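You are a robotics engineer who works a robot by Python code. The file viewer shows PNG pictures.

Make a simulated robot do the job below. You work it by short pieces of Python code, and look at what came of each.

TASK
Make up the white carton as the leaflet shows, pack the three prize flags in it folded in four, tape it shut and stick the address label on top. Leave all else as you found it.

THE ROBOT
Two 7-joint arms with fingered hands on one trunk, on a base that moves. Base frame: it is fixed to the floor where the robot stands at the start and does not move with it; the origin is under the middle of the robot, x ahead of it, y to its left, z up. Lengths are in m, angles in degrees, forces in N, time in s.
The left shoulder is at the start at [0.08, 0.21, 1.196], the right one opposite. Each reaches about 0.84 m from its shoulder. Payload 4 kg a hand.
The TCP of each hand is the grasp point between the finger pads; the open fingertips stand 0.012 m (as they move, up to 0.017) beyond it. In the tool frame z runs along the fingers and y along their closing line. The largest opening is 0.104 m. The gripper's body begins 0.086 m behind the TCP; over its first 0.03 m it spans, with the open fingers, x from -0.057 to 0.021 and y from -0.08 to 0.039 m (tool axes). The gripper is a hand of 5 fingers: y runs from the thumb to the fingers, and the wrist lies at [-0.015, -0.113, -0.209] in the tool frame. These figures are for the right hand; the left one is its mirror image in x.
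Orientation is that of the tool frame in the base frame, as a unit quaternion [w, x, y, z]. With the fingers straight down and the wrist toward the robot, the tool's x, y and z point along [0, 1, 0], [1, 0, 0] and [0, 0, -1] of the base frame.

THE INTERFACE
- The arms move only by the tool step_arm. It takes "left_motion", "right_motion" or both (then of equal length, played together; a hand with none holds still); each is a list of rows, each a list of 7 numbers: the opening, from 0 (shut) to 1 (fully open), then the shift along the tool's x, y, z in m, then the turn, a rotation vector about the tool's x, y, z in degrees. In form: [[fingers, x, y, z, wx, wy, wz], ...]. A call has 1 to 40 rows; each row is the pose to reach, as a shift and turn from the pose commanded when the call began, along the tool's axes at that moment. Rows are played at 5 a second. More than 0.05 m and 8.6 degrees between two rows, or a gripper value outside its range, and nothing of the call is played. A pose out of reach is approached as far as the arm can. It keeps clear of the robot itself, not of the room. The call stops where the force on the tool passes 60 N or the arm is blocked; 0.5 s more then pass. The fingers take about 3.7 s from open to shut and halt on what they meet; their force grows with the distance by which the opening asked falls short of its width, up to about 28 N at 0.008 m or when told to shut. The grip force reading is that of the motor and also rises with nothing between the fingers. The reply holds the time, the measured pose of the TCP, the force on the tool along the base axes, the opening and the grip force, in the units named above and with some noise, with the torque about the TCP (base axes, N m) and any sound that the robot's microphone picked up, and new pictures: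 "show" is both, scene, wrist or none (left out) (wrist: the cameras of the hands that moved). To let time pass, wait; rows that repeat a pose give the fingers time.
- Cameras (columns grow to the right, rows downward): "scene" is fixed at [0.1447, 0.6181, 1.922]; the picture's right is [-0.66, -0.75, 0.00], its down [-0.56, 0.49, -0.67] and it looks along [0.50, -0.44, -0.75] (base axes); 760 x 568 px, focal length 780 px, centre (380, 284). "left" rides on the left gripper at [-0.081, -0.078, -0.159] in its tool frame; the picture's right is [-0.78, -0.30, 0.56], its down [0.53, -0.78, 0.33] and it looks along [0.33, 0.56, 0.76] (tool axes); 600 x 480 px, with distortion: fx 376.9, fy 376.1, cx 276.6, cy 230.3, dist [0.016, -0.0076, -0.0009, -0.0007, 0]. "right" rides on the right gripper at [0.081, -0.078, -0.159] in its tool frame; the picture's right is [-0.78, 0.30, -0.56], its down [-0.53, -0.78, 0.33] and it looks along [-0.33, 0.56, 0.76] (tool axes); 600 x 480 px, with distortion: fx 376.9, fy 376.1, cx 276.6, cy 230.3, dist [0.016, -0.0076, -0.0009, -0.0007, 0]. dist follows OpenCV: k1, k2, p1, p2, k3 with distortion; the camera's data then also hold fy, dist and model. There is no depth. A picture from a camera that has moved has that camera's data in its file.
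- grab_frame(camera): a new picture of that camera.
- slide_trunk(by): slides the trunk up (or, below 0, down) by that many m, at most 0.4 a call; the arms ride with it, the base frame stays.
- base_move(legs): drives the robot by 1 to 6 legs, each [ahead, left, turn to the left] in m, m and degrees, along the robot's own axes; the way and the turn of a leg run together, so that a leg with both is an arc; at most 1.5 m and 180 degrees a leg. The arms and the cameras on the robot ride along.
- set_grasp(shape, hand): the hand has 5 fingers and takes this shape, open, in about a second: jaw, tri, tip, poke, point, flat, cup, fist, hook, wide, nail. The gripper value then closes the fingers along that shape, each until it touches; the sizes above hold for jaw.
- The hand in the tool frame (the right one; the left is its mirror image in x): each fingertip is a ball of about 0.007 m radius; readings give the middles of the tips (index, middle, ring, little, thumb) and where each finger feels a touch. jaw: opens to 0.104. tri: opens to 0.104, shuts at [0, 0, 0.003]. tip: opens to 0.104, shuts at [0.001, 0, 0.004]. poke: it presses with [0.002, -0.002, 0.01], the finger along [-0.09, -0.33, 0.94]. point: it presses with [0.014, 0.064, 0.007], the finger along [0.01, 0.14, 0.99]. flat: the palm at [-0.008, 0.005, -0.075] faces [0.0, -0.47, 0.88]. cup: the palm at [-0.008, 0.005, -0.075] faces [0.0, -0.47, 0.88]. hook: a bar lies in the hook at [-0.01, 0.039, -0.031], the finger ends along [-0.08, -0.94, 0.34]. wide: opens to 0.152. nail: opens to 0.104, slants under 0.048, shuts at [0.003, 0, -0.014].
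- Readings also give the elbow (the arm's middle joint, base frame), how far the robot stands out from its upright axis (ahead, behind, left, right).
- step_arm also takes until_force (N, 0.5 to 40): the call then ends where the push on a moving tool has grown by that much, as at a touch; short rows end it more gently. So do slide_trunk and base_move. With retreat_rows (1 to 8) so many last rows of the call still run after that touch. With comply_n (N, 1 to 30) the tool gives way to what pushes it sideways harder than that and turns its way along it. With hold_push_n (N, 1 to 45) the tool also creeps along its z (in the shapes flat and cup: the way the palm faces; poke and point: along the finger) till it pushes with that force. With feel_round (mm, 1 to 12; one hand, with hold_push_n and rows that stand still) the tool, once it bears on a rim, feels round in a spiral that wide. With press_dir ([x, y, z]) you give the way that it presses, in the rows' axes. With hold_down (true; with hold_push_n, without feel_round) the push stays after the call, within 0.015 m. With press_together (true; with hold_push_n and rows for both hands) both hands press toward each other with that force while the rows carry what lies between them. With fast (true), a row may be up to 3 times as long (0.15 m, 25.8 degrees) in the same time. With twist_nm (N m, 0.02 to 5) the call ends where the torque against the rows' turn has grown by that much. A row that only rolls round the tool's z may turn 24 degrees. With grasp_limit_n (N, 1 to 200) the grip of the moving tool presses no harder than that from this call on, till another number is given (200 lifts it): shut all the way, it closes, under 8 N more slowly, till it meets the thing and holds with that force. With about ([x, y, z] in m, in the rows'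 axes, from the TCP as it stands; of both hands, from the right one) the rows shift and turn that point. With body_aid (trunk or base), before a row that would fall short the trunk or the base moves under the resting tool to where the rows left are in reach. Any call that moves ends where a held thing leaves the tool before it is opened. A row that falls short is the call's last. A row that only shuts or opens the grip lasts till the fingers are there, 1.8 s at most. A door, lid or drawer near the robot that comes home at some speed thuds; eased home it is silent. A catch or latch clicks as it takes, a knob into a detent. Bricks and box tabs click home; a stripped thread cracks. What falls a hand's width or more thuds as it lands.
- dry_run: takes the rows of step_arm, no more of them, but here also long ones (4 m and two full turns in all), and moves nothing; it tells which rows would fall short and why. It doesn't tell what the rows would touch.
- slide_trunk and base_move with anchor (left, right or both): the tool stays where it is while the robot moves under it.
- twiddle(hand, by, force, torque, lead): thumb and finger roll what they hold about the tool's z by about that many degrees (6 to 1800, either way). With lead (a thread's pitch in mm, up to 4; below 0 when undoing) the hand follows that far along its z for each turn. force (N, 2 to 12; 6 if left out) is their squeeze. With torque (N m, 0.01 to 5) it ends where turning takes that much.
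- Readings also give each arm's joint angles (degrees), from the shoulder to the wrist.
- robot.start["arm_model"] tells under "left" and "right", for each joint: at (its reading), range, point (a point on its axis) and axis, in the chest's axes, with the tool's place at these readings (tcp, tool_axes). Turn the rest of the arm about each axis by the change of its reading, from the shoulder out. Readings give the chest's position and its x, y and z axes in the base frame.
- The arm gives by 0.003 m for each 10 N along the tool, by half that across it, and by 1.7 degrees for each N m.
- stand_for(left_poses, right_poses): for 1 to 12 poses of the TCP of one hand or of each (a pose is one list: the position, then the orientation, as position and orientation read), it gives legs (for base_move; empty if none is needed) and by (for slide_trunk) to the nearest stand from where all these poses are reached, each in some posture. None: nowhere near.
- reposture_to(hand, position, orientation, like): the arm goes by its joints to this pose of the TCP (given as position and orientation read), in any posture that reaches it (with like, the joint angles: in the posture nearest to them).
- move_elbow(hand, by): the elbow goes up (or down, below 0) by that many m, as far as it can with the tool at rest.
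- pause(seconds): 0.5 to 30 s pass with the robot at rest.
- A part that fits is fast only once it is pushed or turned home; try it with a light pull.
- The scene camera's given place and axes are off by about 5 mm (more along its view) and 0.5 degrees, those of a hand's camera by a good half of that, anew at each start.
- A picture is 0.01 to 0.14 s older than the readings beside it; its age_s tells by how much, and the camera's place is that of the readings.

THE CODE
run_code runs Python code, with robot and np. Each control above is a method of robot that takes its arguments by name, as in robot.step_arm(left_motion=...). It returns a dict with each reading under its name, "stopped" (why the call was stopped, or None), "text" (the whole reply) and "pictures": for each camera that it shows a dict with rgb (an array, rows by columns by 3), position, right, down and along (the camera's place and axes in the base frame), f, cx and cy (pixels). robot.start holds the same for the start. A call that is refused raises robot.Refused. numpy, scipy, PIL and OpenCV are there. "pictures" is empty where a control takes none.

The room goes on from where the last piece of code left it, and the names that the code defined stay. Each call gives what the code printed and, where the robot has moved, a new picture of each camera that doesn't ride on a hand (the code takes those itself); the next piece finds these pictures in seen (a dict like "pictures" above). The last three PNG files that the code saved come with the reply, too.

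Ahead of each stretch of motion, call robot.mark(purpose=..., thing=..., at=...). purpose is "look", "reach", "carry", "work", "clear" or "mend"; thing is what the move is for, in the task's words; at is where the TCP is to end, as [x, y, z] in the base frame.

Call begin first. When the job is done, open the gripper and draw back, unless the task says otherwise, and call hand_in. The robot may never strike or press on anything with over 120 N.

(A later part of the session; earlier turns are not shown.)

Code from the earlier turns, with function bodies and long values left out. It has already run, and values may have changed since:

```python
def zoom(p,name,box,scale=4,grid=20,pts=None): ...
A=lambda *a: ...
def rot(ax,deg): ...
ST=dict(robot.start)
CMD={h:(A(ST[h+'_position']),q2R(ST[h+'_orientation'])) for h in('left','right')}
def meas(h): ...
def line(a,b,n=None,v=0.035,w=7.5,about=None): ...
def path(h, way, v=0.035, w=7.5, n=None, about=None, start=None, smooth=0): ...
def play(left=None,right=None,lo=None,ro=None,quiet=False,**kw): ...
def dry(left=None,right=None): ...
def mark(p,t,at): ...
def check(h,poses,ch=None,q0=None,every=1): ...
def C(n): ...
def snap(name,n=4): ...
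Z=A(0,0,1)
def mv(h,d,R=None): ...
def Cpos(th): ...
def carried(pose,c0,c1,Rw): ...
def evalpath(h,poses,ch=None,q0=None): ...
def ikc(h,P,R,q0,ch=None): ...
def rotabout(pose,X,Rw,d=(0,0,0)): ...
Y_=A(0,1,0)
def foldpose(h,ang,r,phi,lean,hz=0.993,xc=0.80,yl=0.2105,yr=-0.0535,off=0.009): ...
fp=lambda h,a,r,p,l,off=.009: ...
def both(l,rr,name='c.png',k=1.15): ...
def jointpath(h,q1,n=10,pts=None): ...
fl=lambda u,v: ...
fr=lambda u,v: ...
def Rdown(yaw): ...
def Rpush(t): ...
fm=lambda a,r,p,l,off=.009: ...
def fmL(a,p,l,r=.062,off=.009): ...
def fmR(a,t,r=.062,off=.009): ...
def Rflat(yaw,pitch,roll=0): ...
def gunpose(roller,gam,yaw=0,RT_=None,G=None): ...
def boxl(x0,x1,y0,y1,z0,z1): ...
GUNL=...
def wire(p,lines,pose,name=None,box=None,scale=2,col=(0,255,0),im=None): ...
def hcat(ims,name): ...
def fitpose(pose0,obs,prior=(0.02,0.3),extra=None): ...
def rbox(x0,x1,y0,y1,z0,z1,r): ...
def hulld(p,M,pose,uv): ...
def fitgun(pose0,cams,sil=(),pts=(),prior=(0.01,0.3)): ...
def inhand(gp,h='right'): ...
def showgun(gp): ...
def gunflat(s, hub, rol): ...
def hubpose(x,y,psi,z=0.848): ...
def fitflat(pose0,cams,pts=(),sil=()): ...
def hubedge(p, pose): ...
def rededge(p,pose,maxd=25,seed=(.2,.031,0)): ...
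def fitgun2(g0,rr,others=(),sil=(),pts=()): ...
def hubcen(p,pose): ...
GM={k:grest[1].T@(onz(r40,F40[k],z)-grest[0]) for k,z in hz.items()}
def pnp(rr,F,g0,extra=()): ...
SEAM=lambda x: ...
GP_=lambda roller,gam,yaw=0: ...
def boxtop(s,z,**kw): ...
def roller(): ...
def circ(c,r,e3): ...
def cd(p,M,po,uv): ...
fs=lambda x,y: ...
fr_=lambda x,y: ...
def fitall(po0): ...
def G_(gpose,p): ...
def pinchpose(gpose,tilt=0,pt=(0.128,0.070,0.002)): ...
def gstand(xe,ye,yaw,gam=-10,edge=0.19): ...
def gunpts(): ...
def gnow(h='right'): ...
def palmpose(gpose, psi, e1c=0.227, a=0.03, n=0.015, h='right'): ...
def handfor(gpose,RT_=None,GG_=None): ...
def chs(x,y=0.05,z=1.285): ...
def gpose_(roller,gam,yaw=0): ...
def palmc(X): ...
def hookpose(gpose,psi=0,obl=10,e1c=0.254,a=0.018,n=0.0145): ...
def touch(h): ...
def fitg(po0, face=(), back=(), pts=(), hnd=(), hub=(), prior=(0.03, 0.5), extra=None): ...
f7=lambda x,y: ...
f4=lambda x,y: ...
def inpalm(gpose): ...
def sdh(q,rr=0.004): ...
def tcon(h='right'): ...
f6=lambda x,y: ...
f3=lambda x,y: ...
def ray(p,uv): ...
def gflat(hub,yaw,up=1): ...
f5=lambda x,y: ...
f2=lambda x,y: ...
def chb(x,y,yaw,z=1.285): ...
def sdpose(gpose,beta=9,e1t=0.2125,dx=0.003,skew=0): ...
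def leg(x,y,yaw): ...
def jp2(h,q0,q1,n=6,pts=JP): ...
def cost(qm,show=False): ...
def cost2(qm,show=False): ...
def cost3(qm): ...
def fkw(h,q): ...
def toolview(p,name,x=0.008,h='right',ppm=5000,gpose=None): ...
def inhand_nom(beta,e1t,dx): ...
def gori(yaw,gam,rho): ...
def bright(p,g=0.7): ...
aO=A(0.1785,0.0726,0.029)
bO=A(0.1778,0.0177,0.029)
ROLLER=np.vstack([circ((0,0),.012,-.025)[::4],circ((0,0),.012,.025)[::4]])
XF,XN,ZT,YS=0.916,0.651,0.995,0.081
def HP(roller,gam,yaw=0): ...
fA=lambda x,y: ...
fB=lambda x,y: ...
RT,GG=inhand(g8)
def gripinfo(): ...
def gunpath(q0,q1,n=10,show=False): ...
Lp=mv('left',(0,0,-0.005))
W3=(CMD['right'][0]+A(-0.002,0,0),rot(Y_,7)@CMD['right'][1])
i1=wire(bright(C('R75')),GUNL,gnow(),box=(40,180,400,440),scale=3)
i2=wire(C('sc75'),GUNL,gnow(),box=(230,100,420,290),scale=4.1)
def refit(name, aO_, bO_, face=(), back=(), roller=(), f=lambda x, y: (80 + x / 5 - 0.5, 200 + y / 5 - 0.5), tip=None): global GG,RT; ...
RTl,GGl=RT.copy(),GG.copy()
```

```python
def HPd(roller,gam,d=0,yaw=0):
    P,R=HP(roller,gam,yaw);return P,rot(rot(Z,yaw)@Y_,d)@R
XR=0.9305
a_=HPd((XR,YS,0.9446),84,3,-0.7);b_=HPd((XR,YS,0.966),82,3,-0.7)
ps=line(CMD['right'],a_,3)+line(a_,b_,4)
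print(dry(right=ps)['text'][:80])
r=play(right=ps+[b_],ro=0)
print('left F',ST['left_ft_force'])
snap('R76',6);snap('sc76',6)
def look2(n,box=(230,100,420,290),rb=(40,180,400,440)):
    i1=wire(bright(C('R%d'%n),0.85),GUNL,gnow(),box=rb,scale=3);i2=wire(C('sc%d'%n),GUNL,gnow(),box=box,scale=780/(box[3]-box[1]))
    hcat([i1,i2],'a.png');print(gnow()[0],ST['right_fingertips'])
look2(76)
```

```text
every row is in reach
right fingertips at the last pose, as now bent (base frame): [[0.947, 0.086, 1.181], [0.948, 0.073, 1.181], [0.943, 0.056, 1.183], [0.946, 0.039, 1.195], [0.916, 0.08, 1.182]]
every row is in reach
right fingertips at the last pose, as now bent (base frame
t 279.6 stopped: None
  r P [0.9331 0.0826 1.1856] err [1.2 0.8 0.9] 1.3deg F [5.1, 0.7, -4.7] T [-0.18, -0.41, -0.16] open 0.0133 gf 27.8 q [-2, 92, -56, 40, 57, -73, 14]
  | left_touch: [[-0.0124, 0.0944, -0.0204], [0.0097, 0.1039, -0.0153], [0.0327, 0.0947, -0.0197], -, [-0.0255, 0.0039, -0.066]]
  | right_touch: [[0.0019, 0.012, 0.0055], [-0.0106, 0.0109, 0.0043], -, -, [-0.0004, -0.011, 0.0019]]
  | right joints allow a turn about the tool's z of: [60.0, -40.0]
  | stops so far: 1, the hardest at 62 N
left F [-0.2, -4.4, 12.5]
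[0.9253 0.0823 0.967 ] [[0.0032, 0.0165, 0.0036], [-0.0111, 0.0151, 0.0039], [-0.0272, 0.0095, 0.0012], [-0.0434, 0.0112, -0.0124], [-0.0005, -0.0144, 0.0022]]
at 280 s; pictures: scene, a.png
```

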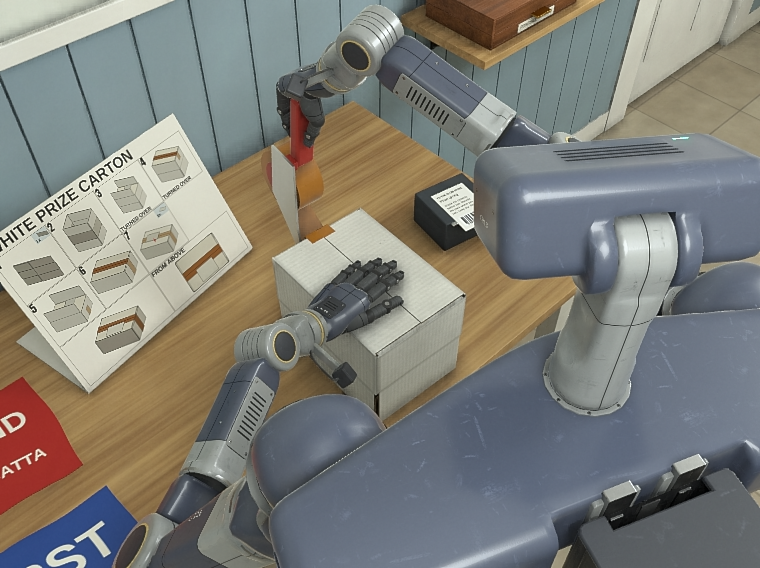

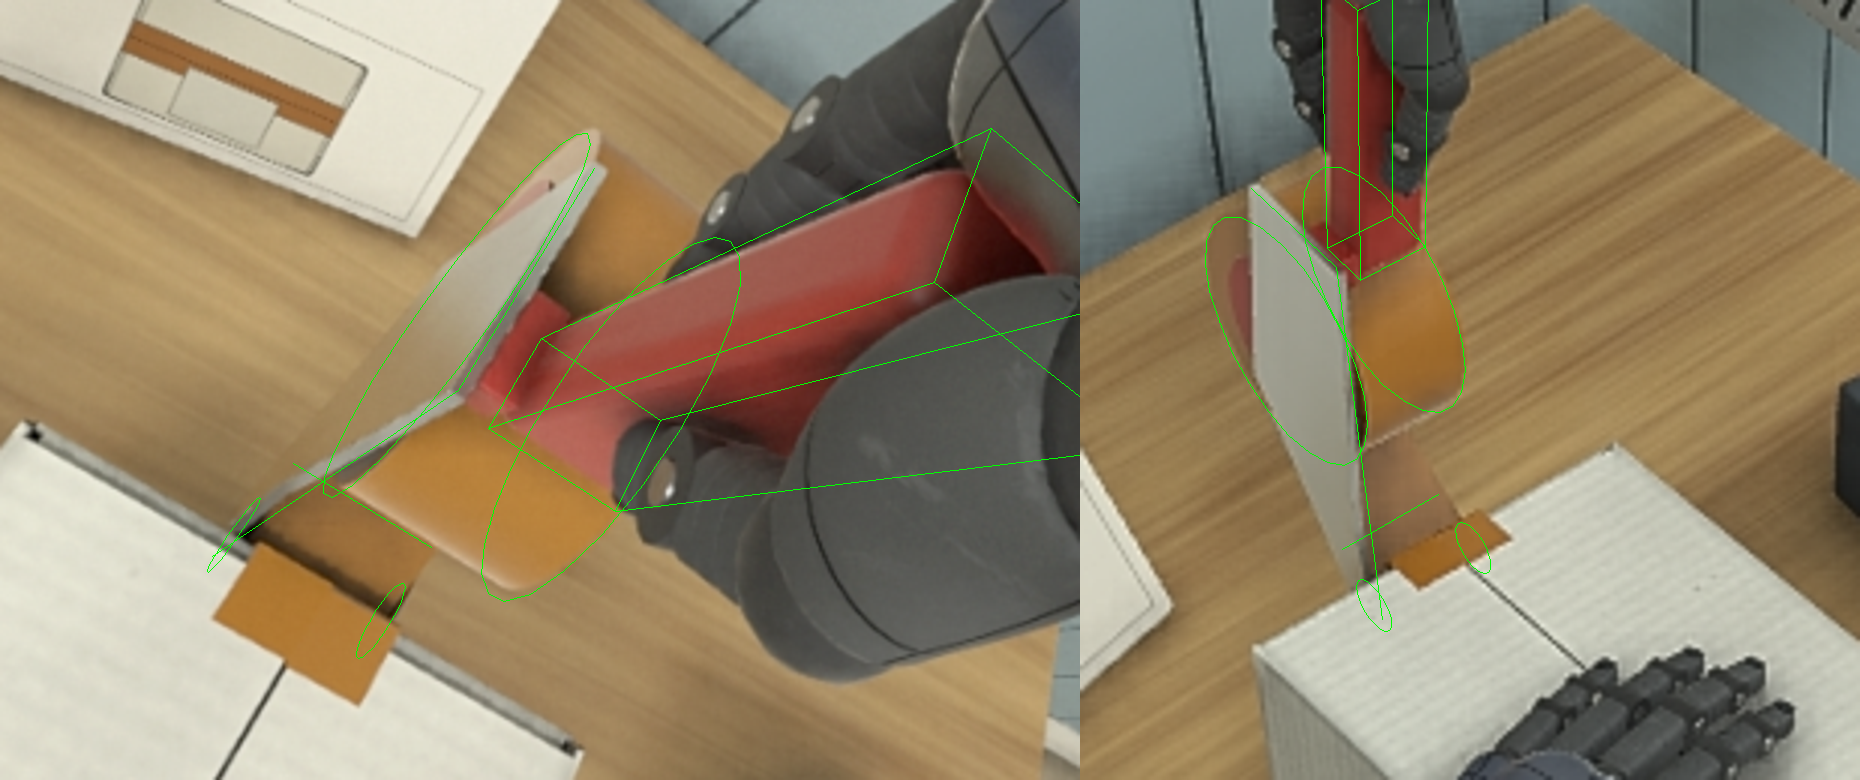

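```python
a_=HPd((XR,YS,0.9446),83,3,-0.7);b_=HPd((XR,YS,0.9446),83,9,-0.7)
ps=line(CMD['right'],a_,2)+line(a_,b_,3)
print(dry(right=ps)['text'][:80])
mark('mend','tape',b_[0])
r=play(right=ps+[b_]*2,ro=0)
print('left F',ST['left_ft_force'])
snap('R77',6);snap('sc77',6);look2(77)
```

```text
every row is in reach
right fingertips at the last pose, as now bent (base frame): [[0.951, 0.086, 1.158], [0.951, 0.072, 1.157], [0.947, 0.056, 1.16], [0.951, 0.039, 1.172], [0.921, 0.081, 1.163]]
every row is in reach
right fingertips at the last pose, as now bent (base frame
t 281.5 stopped: None
  r P [0.9409 0.0842 1.1655] err [5.2 2.5 2.2] 2.6deg F [6.3, -0.1, -3.9] T [0.11, -1.35, -0.11] open 0.0151 gf 28.2 q [-9, 94, -56, 26, 58, -74, 8]
  | left_mean force: [-2.1, -3.18, 11.92]
  | left_touch: [[-0.0117, 0.0941, -0.0197], [0.0109, 0.1044, -0.015], [0.0329, 0.095, -0.0192], -, [-0.0249, 0.0041, -0.0653]]
  | right_mean force: [6.24, -0.67, -3.93]
  | right_touch: [[0.0123, 0.0135, 0.0056], [-0.0098, 0.0163, 0.0043], -, -, [-0.0006, -0.0078, 0.0004]]
  | right joints allow a turn about the tool's z of: [40.0, -20.0]
  | heard: rip
  | stops so far: 1, the hardest at 62 N
left F [-2.1, -3.4, 12.0]
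[0.9112 0.0832 0.9488] [[0.0117, 0.0183, 0.005], [-0.0103, 0.0197, 0.0043], [-0.0272, 0.0095, 0.0012], [-0.0434, 0.0112, -0.0124], [-0.0011, -0.0128, 0.0011]]
at 282 s; pictures: scene, a.png
```

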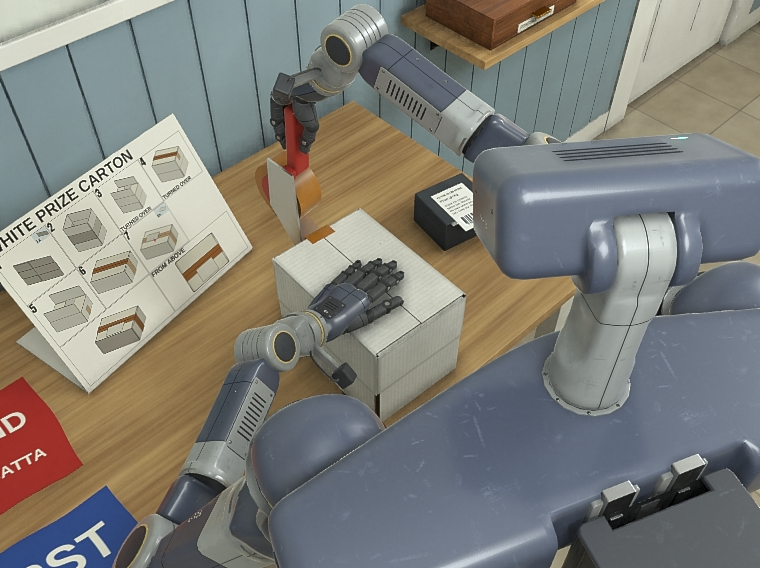

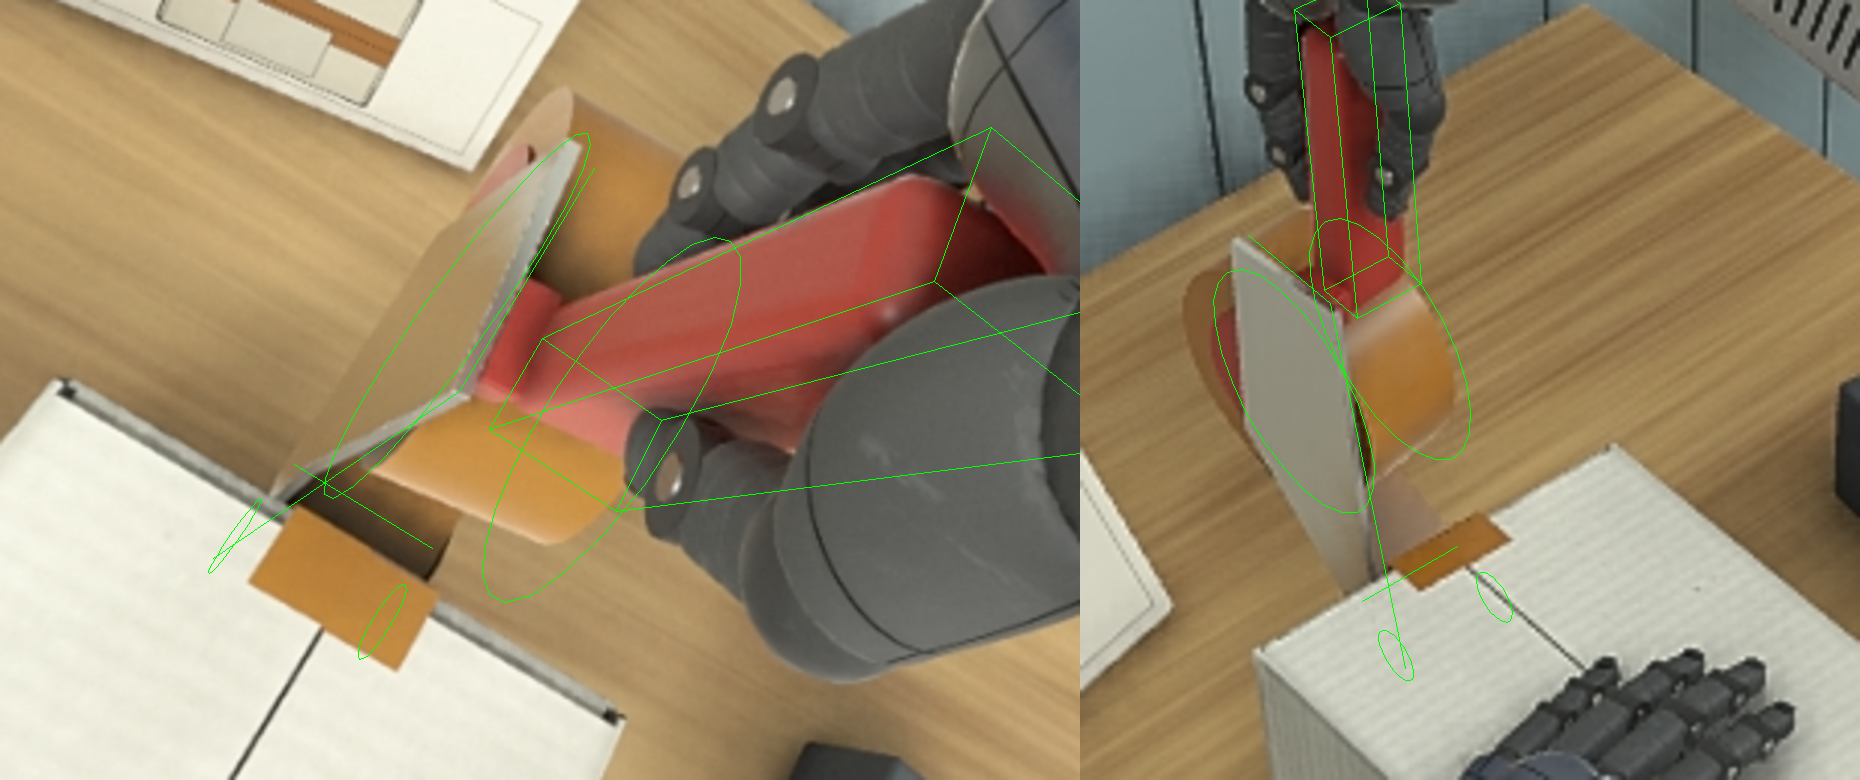

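```python
zoom(bright(C('R77'),0.9),'a.png',(80,200,300,420),5,20)
zoom(C('sc77'),'b.png',(255,120,355,260),7,10)
```

```text
at 282 s; pictures: a.png, b.png
```

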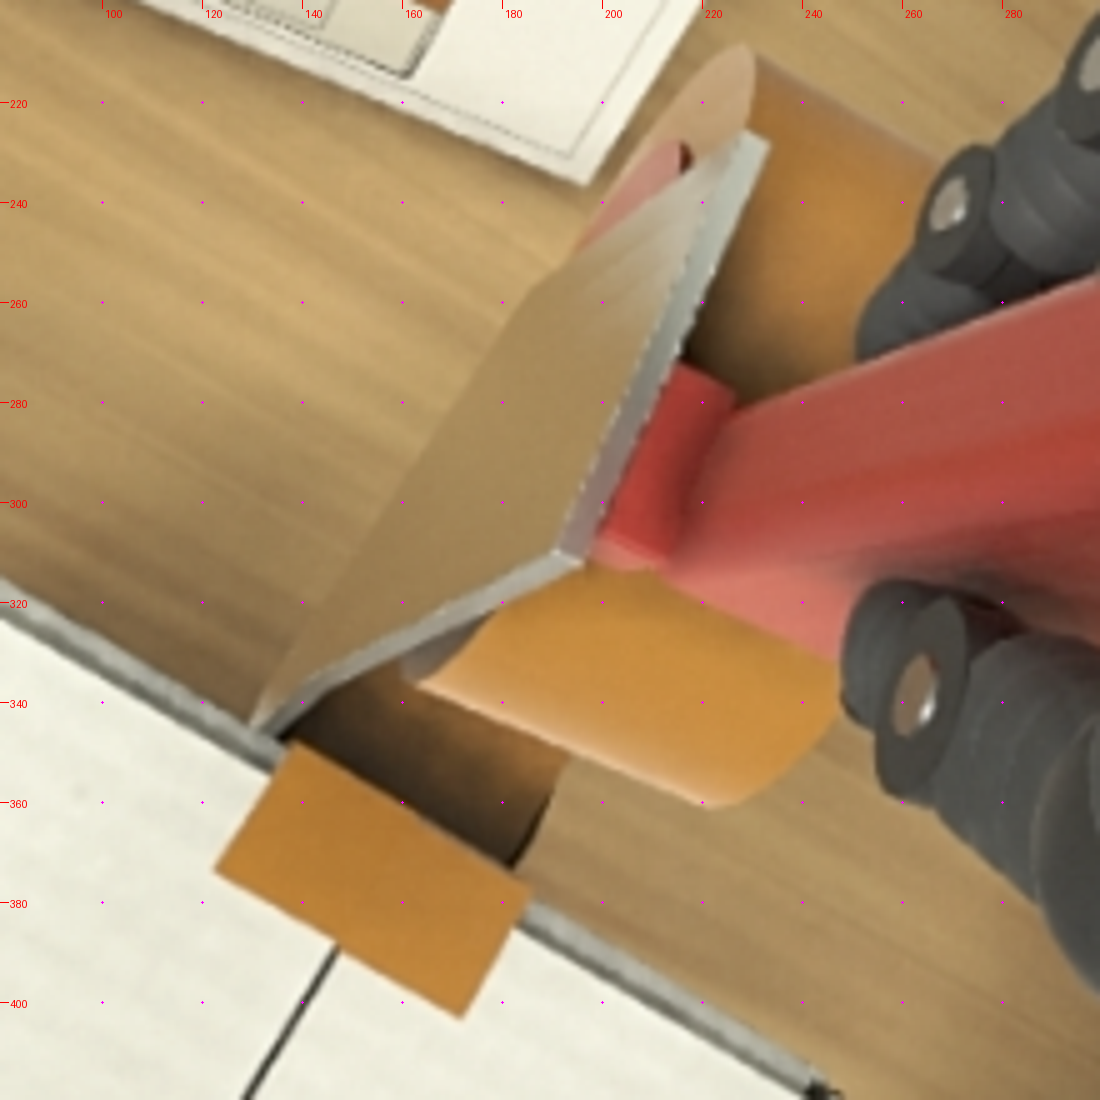

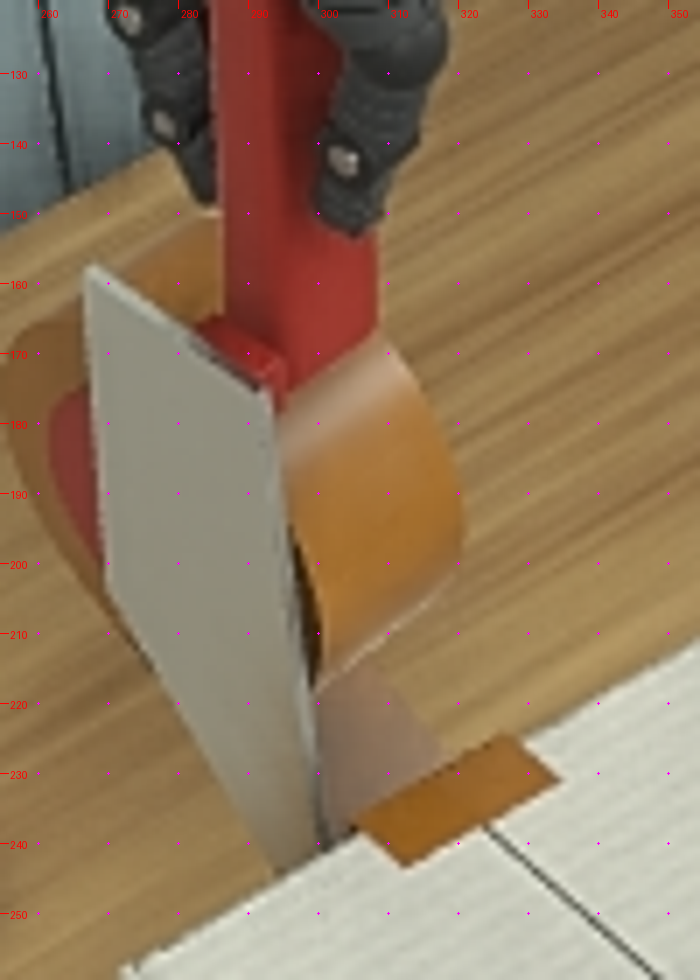

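```python
def refit2(nR,aR,bR,face=(),back=(),roller=(),nS=None,aS=None,bS=None,fS=None,cS=None,f=lambda x,y:(80+x/5-.5,200+y/5-.5)):
    global RT,GG
    p=C(nR);P,R=meas('right');T=P+A([t for t in ST['right_touch'] if t is not None])@R.T
    def ex(po):
        res=list(sdh((T-po[0])@po[1])/0.002)
        if len(roller): res+=list(0.35*cd(p,ROLLER,po,[f(*x) for x in roller]))
        return res
    pts=[(p,f(*aR),aO),(p,f(*bR),bO)]
    if nS:
        pts+=[(C(nS),fS(*aS),aO),(C(nS),fS(*bS),bO)]
        if cS: pts+=[(C(nS),fS(*cS),GM['c'])]
    g=fitg(gnow(),face=[(p,[f(*q) for q in face])] if face else (),back=[(p,[f(*q) for q in back])] if back else (),pts=pts,extra=ex)
    RT,GG=inhand(g);gripinfo();print('roller',g[0].round(4),'e1',g[1][:,0].round(3),'e3',g[1][:,2].round(3),'touch',((T-g[0])@g[1]).round(4).tolist());return g
g10=refit2('R77',(745,130),(553,550),face=[(742,45),(680,100),(610,195),(402,672)],back=[(725,806),(790,772),(835,725)],roller=[(535,830),(512,865)],
  nS='sc77',aS=(85,272),bS=(268,402),cS=(105,580),fS=lambda x,y:(255+x/7-.5,120+y/7-.5))
```

```text
res [-0.  -0.   0.1  0.2 -0.1  0.1  0.1  0.4  0.7  0.3  0.4 -0.3  0.2 -1.8 -0.4 -0.4  0.4  0.1  0.8  0.1 -0.2 -0.3]
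roller in tool [-0.0167  0.0036  0.2217] butt [ 0.0038 -0.0076 -0.072 ] beta 8.3 skew 3.7 roll 2.9
roller [0.9343 0.0768 0.9433] e1 [-0.097  0.012  0.995] e3 [-0.129  0.991 -0.024] touch [[0.2139, 0.0418, 0.0132], [0.2133, 0.0436, -0.0091], [0.2212, 0.0208, 0.0008]]
at 282 s; pictures: none, as the robot has not moved
```

```python
def HPl(roller,gam,d=0,yaw=-0.7):
    P,R=handfor(gpose_(roller,gam,yaw),RTl,GGl);return P,rot(rot(Z,yaw)@Y_,d)@R
a_=HPl((XR,YS+0.002,0.951),83,5.5);b_=HPl((XR,YS+0.002,0.978),80,5.5)
ps=line(CMD['right'],a_,2)+line(a_,b_,4)
print(dry(right=ps)['text'][:80])
mark('work','tape',b_[0])
r=play(right=ps,ro=0)
print('left F',ST['left_ft_force'])
snap('R78',6);snap('sc78',6);look2(78)
```

```text
every row is in reach
right fingertips at the last pose, as now bent (base frame): [[0.941, 0.097, 1.193], [0.945, 0.076, 1.192], [0.935, 0.058, 1.195], [0.939, 0.041, 1.207], [0.911, 0.082, 1.195]]
every row is in reach
right fingertips at the last pose, as now bent (base frame
t 283.2 stopped: None
  r P [0.9252 0.0845 1.1978] err [0.9 0.6 1.1] 1.2deg F [5.1, -0.2, -6.6] T [-0.05, -0.75, 0.07] open 0.0142 gf 27.8 q [-3, 93, -55, 41, 56, -75, 15]
  | left_touch: [[-0.0104, 0.094, -0.0197], [0.011, 0.1041, -0.0158], [0.033, 0.0964, -0.0189], -, [-0.0231, 0.0051, -0.0649]]
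  | right_touch: [[0.0084, 0.0136, 0.0064], [-0.0112, 0.014, 0.005], -, -, [-0.0001, -0.0085, 0.0008]]
  | right joints allow a turn about the tool's z of: [60.0, -40.0]
  | heard: rip
  | stops so far: 1, the hardest at 62 N
left F [-3.6, -1.8, 11.3]
[0.9383 0.077  0.9759] [[0.0079, 0.0175, 0.0051], [-0.0101, 0.0184, 0.0049], [-0.0272, 0.0095, 0.0012], [-0.0434, 0.0112, -0.0124], [-0.0007, -0.0135, 0.0019]]
at 283 s; pictures: scene, a.png
```

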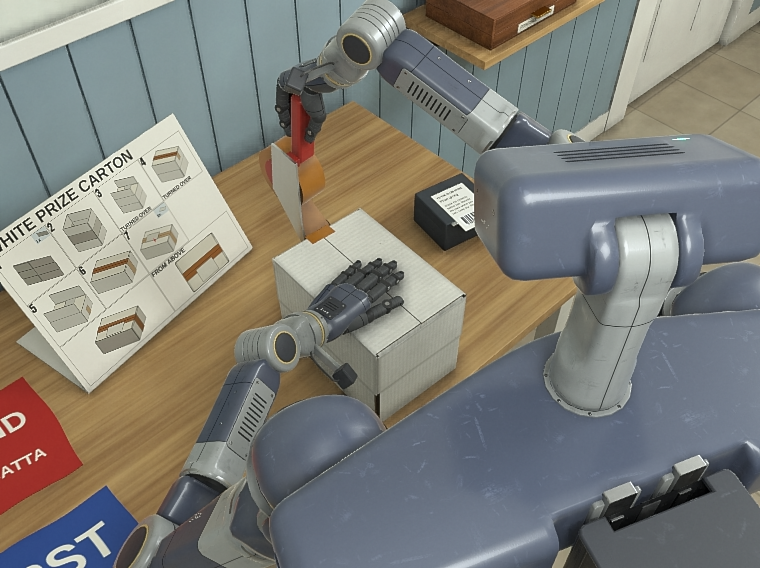

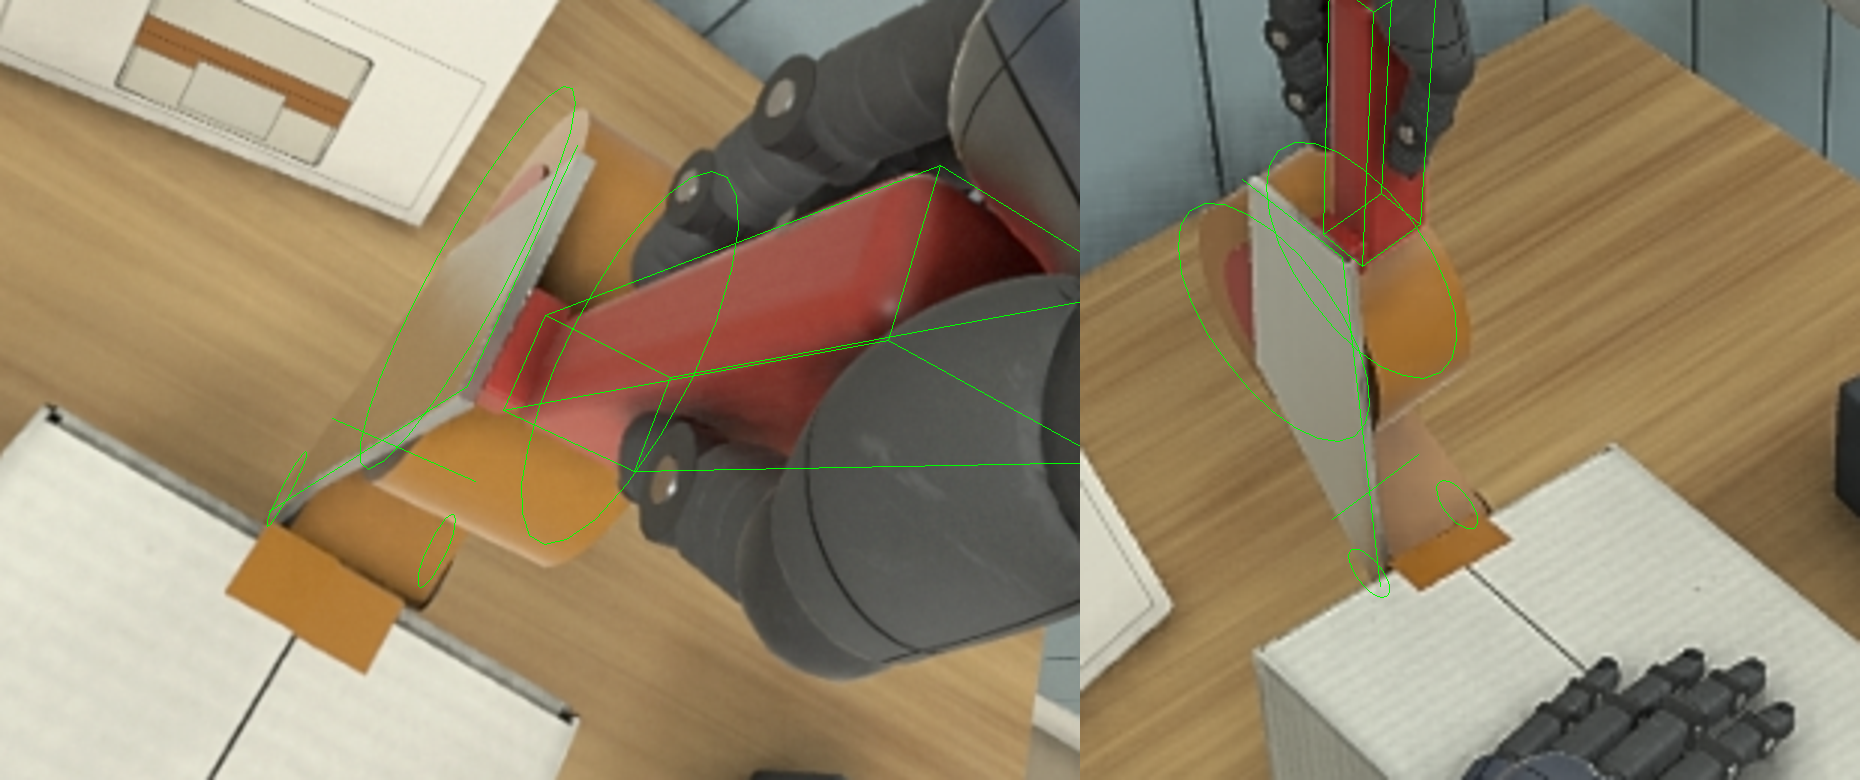

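```python
zoom(bright(C('R78'),0.9),'a.png',(80,200,300,420),5,20)
zoom(C('sc78'),'b.png',(255,120,355,260),7,10)
```

```text
at 283 s; pictures: a.png, b.png
```

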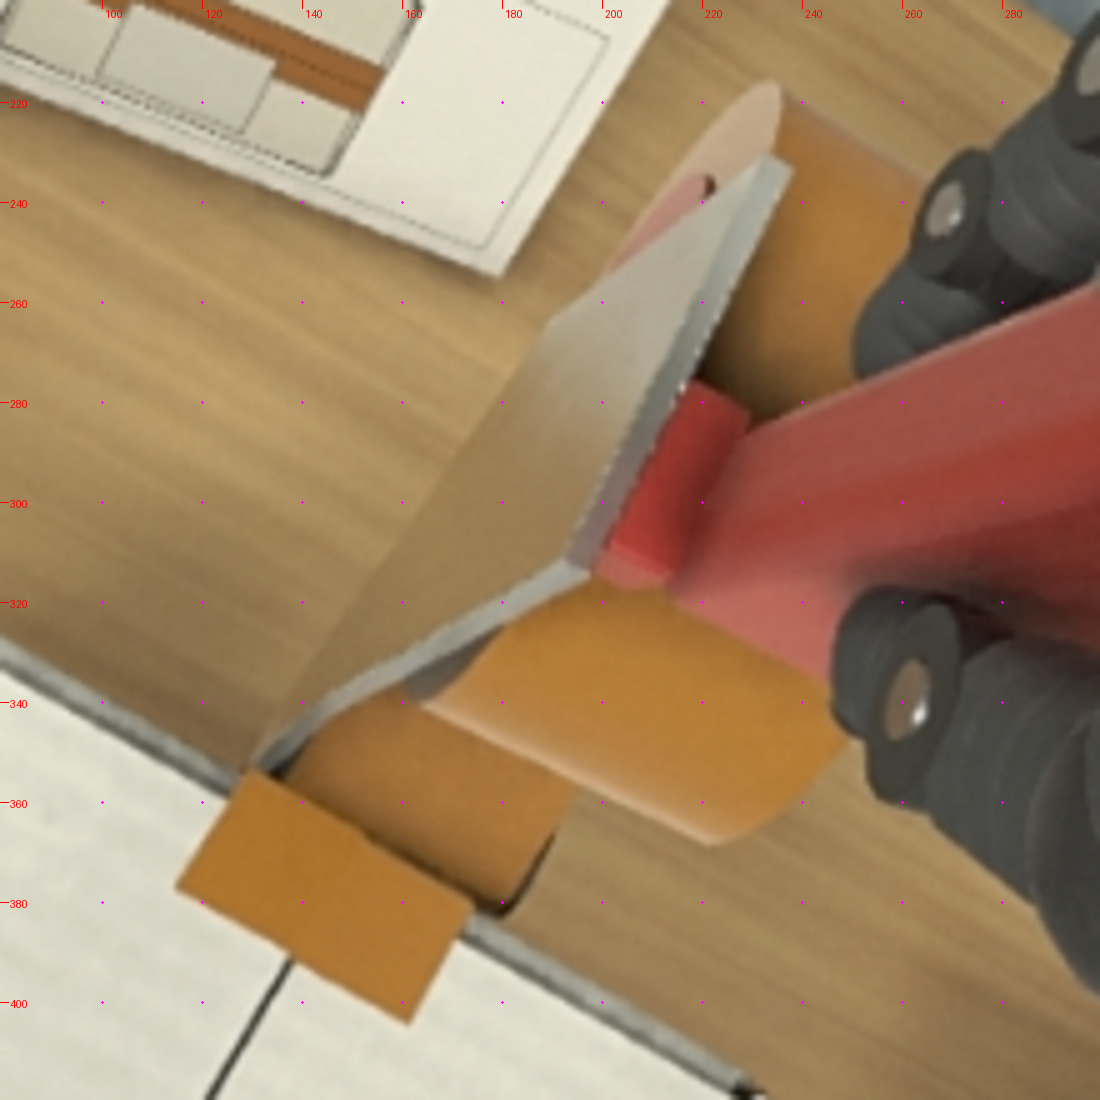

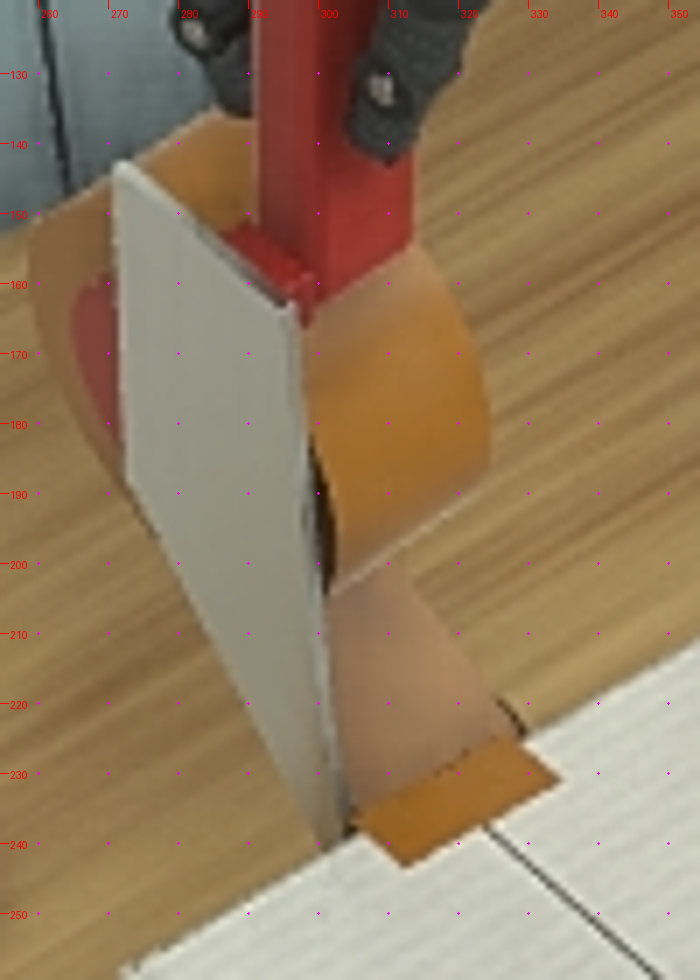

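```python
g11=refit2('R78',(768,153),(563,560),face=[(775,82),(710,137),(630,240),(405,692)],back=[(720,845),(785,810),(840,752)],roller=[(535,872),(505,915),(470,910)],
  nS='sc78',aS=(113,168),bS=(291,312),cS=(127,475),fS=lambda x,y:(255+x/7-.5,120+y/7-.5))
RTl,GGl=RT.copy(),GG.copy()
ZR=ZT+0.013
way=[HPl((0.931,0.077,0.993),78,1.5,-2),HPl((0.928,0.078,1.003),68,1.0,-1),HPl((0.919,0.079,ZR),55,0.5),HPl((0.905,0.0795,ZR),42,1.0)]
ps=path('right',way,v=0.02,w=5)
print(len(ps),dry(right=ps)['text'][:200]);check('right',ps,every=3)
```

```text
res [ 0.1 -0.3 -0.2  0.1 -0.1 -0.  -0.1  0.2  0.7  0.2  0.4  0.1  0.2 -1.3  0.2 -0.6 -0.5 -0.1  0.1  0.3 -0.1 -0.2 -0.4]
roller in tool [-0.0207 -0.0033  0.2218] butt [ 0.0032 -0.0058 -0.0719] beta 6.6 skew 4.7 roll 0.2
roller [0.9318 0.0724 0.9755] e1 [-0.158  0.032  0.987] e3 [-0.074  0.996 -0.044] touch [[0.2136, 0.0418, 0.0116], [0.2134, 0.0423, -0.008], [0.221, 0.0204, 0.0026]]
every row is in reach
right fingertips at the last pose, as now bent (base frame): [[0.777, 0.093, 1.186], [0.778, 0.073, 1.185], [0.769, 0.057, 1.181], [0.763, 0.04, 1.191], [0.751, 0.084, 1.167]]
10 every row is in reach
right fingertips at the last pose, as now bent (base frame): [[0.777, 0.093, 1.186], [0.778, 0.073, 1.185], [0.769, 0.057, 1.181], [0.763, 0.04, 1.191], [0.751, 0.084, 1.167]]
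r 0 [ -1.  93. -55.  45.  56. -77.  21.] err 0.000 0.0 margin 31 elbow [ 0.55 -0.06  1.27]
r 3 [ 12.  85. -56.  77.  47. -76.  36.] err 0.000 0.0 margin 39 elbow [ 0.52 -0.12  1.23]
r 6 [ 23.  73. -60. 103.  32. -72.  46.] err 0.000 0.0 margin 43 elbow [ 0.47 -0.16  1.17]
r 9 [ 33.  58. -70. 120.  12. -66.  50.] err 0.000 0.0 margin 27 elbow [ 0.41 -0.16  1.1 ]
at 283 s; pictures: scene
```

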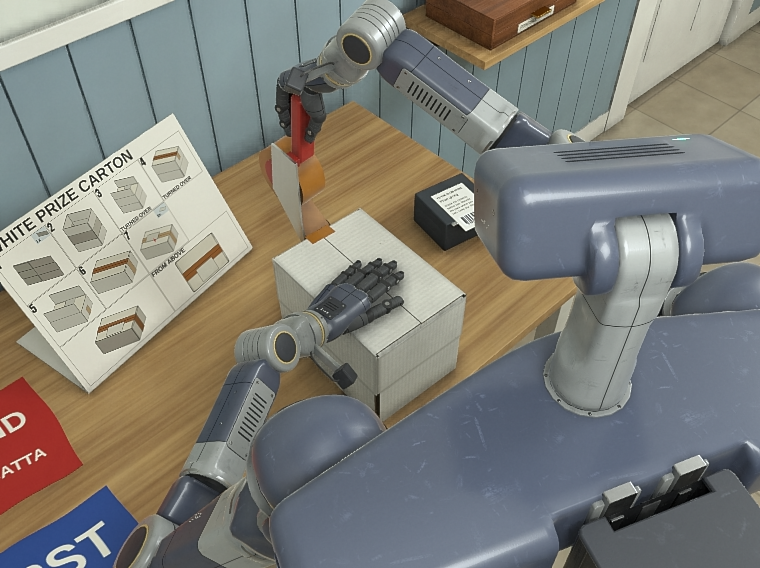

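```python
ps=path('right',way,v=0.02,w=5,about=RT)
r=play(right=ps,ro=0)
print('left F',ST['left_ft_force'])
snap('R79',6);snap('sc79',6);look2(79,box=(250,110,450,310))
```

```text
t 285.7 stopped: None
  r P [0.7591 0.0847 1.1801] err [-1.2  0.8  2.8] 1.0deg F [-0.5, -2.4, 2.5] T [0.13, -0.49, 0.27] open 0.0142 gf 28.1 q [34, 61, -72, 120, 11, -65, 54]
  | left_touch: [[-0.0123, 0.0946, -0.0207], [0.0101, 0.1045, -0.0154], [0.0329, 0.0948, -0.0194], -, [-0.0229, 0.0052, -0.0655]]
  | right_touch: [[0.0063, 0.0127, 0.0056], [-0.0098, 0.01, 0.0036], -, -, [-0.0003, -0.0114, 0.002]]
  | right joints allow a turn about the tool's z of: [60.0, -50.0]
  | heard: rip
  | stops so far: 1, the hardest at 62 N
left F [-1.7, -2.1, 11.7]
[0.9038 0.0808 1.0108] [[0.0056, 0.0151, 0.0042], [-0.0116, 0.0148, 0.0025], [-0.0272, 0.0095, 0.0012], [-0.0434, 0.0112, -0.0124], [0.0011, -0.0147, 0.0017]]
at 286 s; pictures: scene, a.png
```

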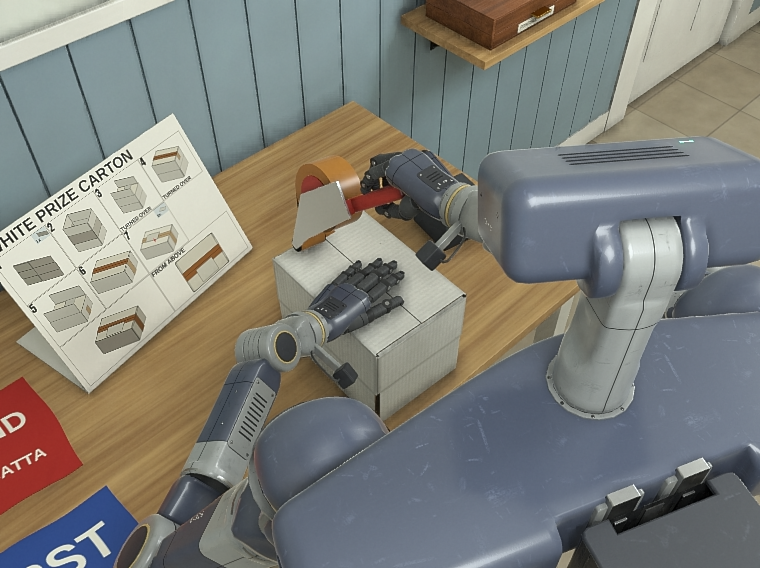

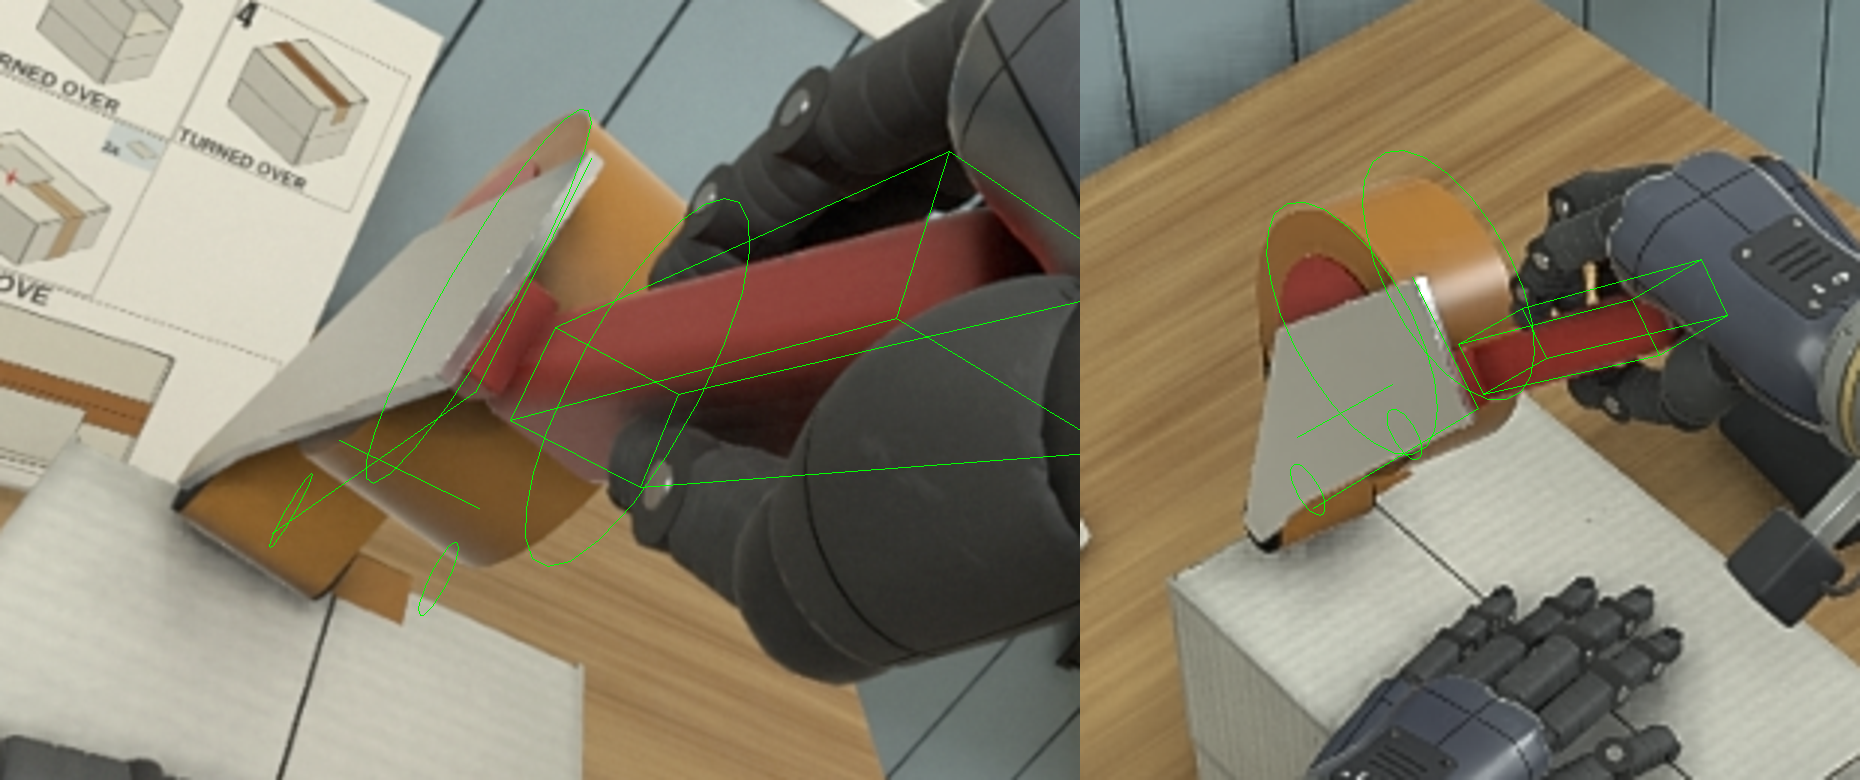

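```python
snap('R80',8);snap('sc80',8);snap('L80',4)
zoom(bright(C('R80'),0.8),'a.png',(80,200,300,420),5,20)
zoom(C('sc80'),'b.png',(280,140,400,270),7,10)
zoom(bright(C('R80'),0.7),'c.png',(240,190,460,410),4,20)
```

```text
at 286 s; pictures: a.png, b.png, c.png
```

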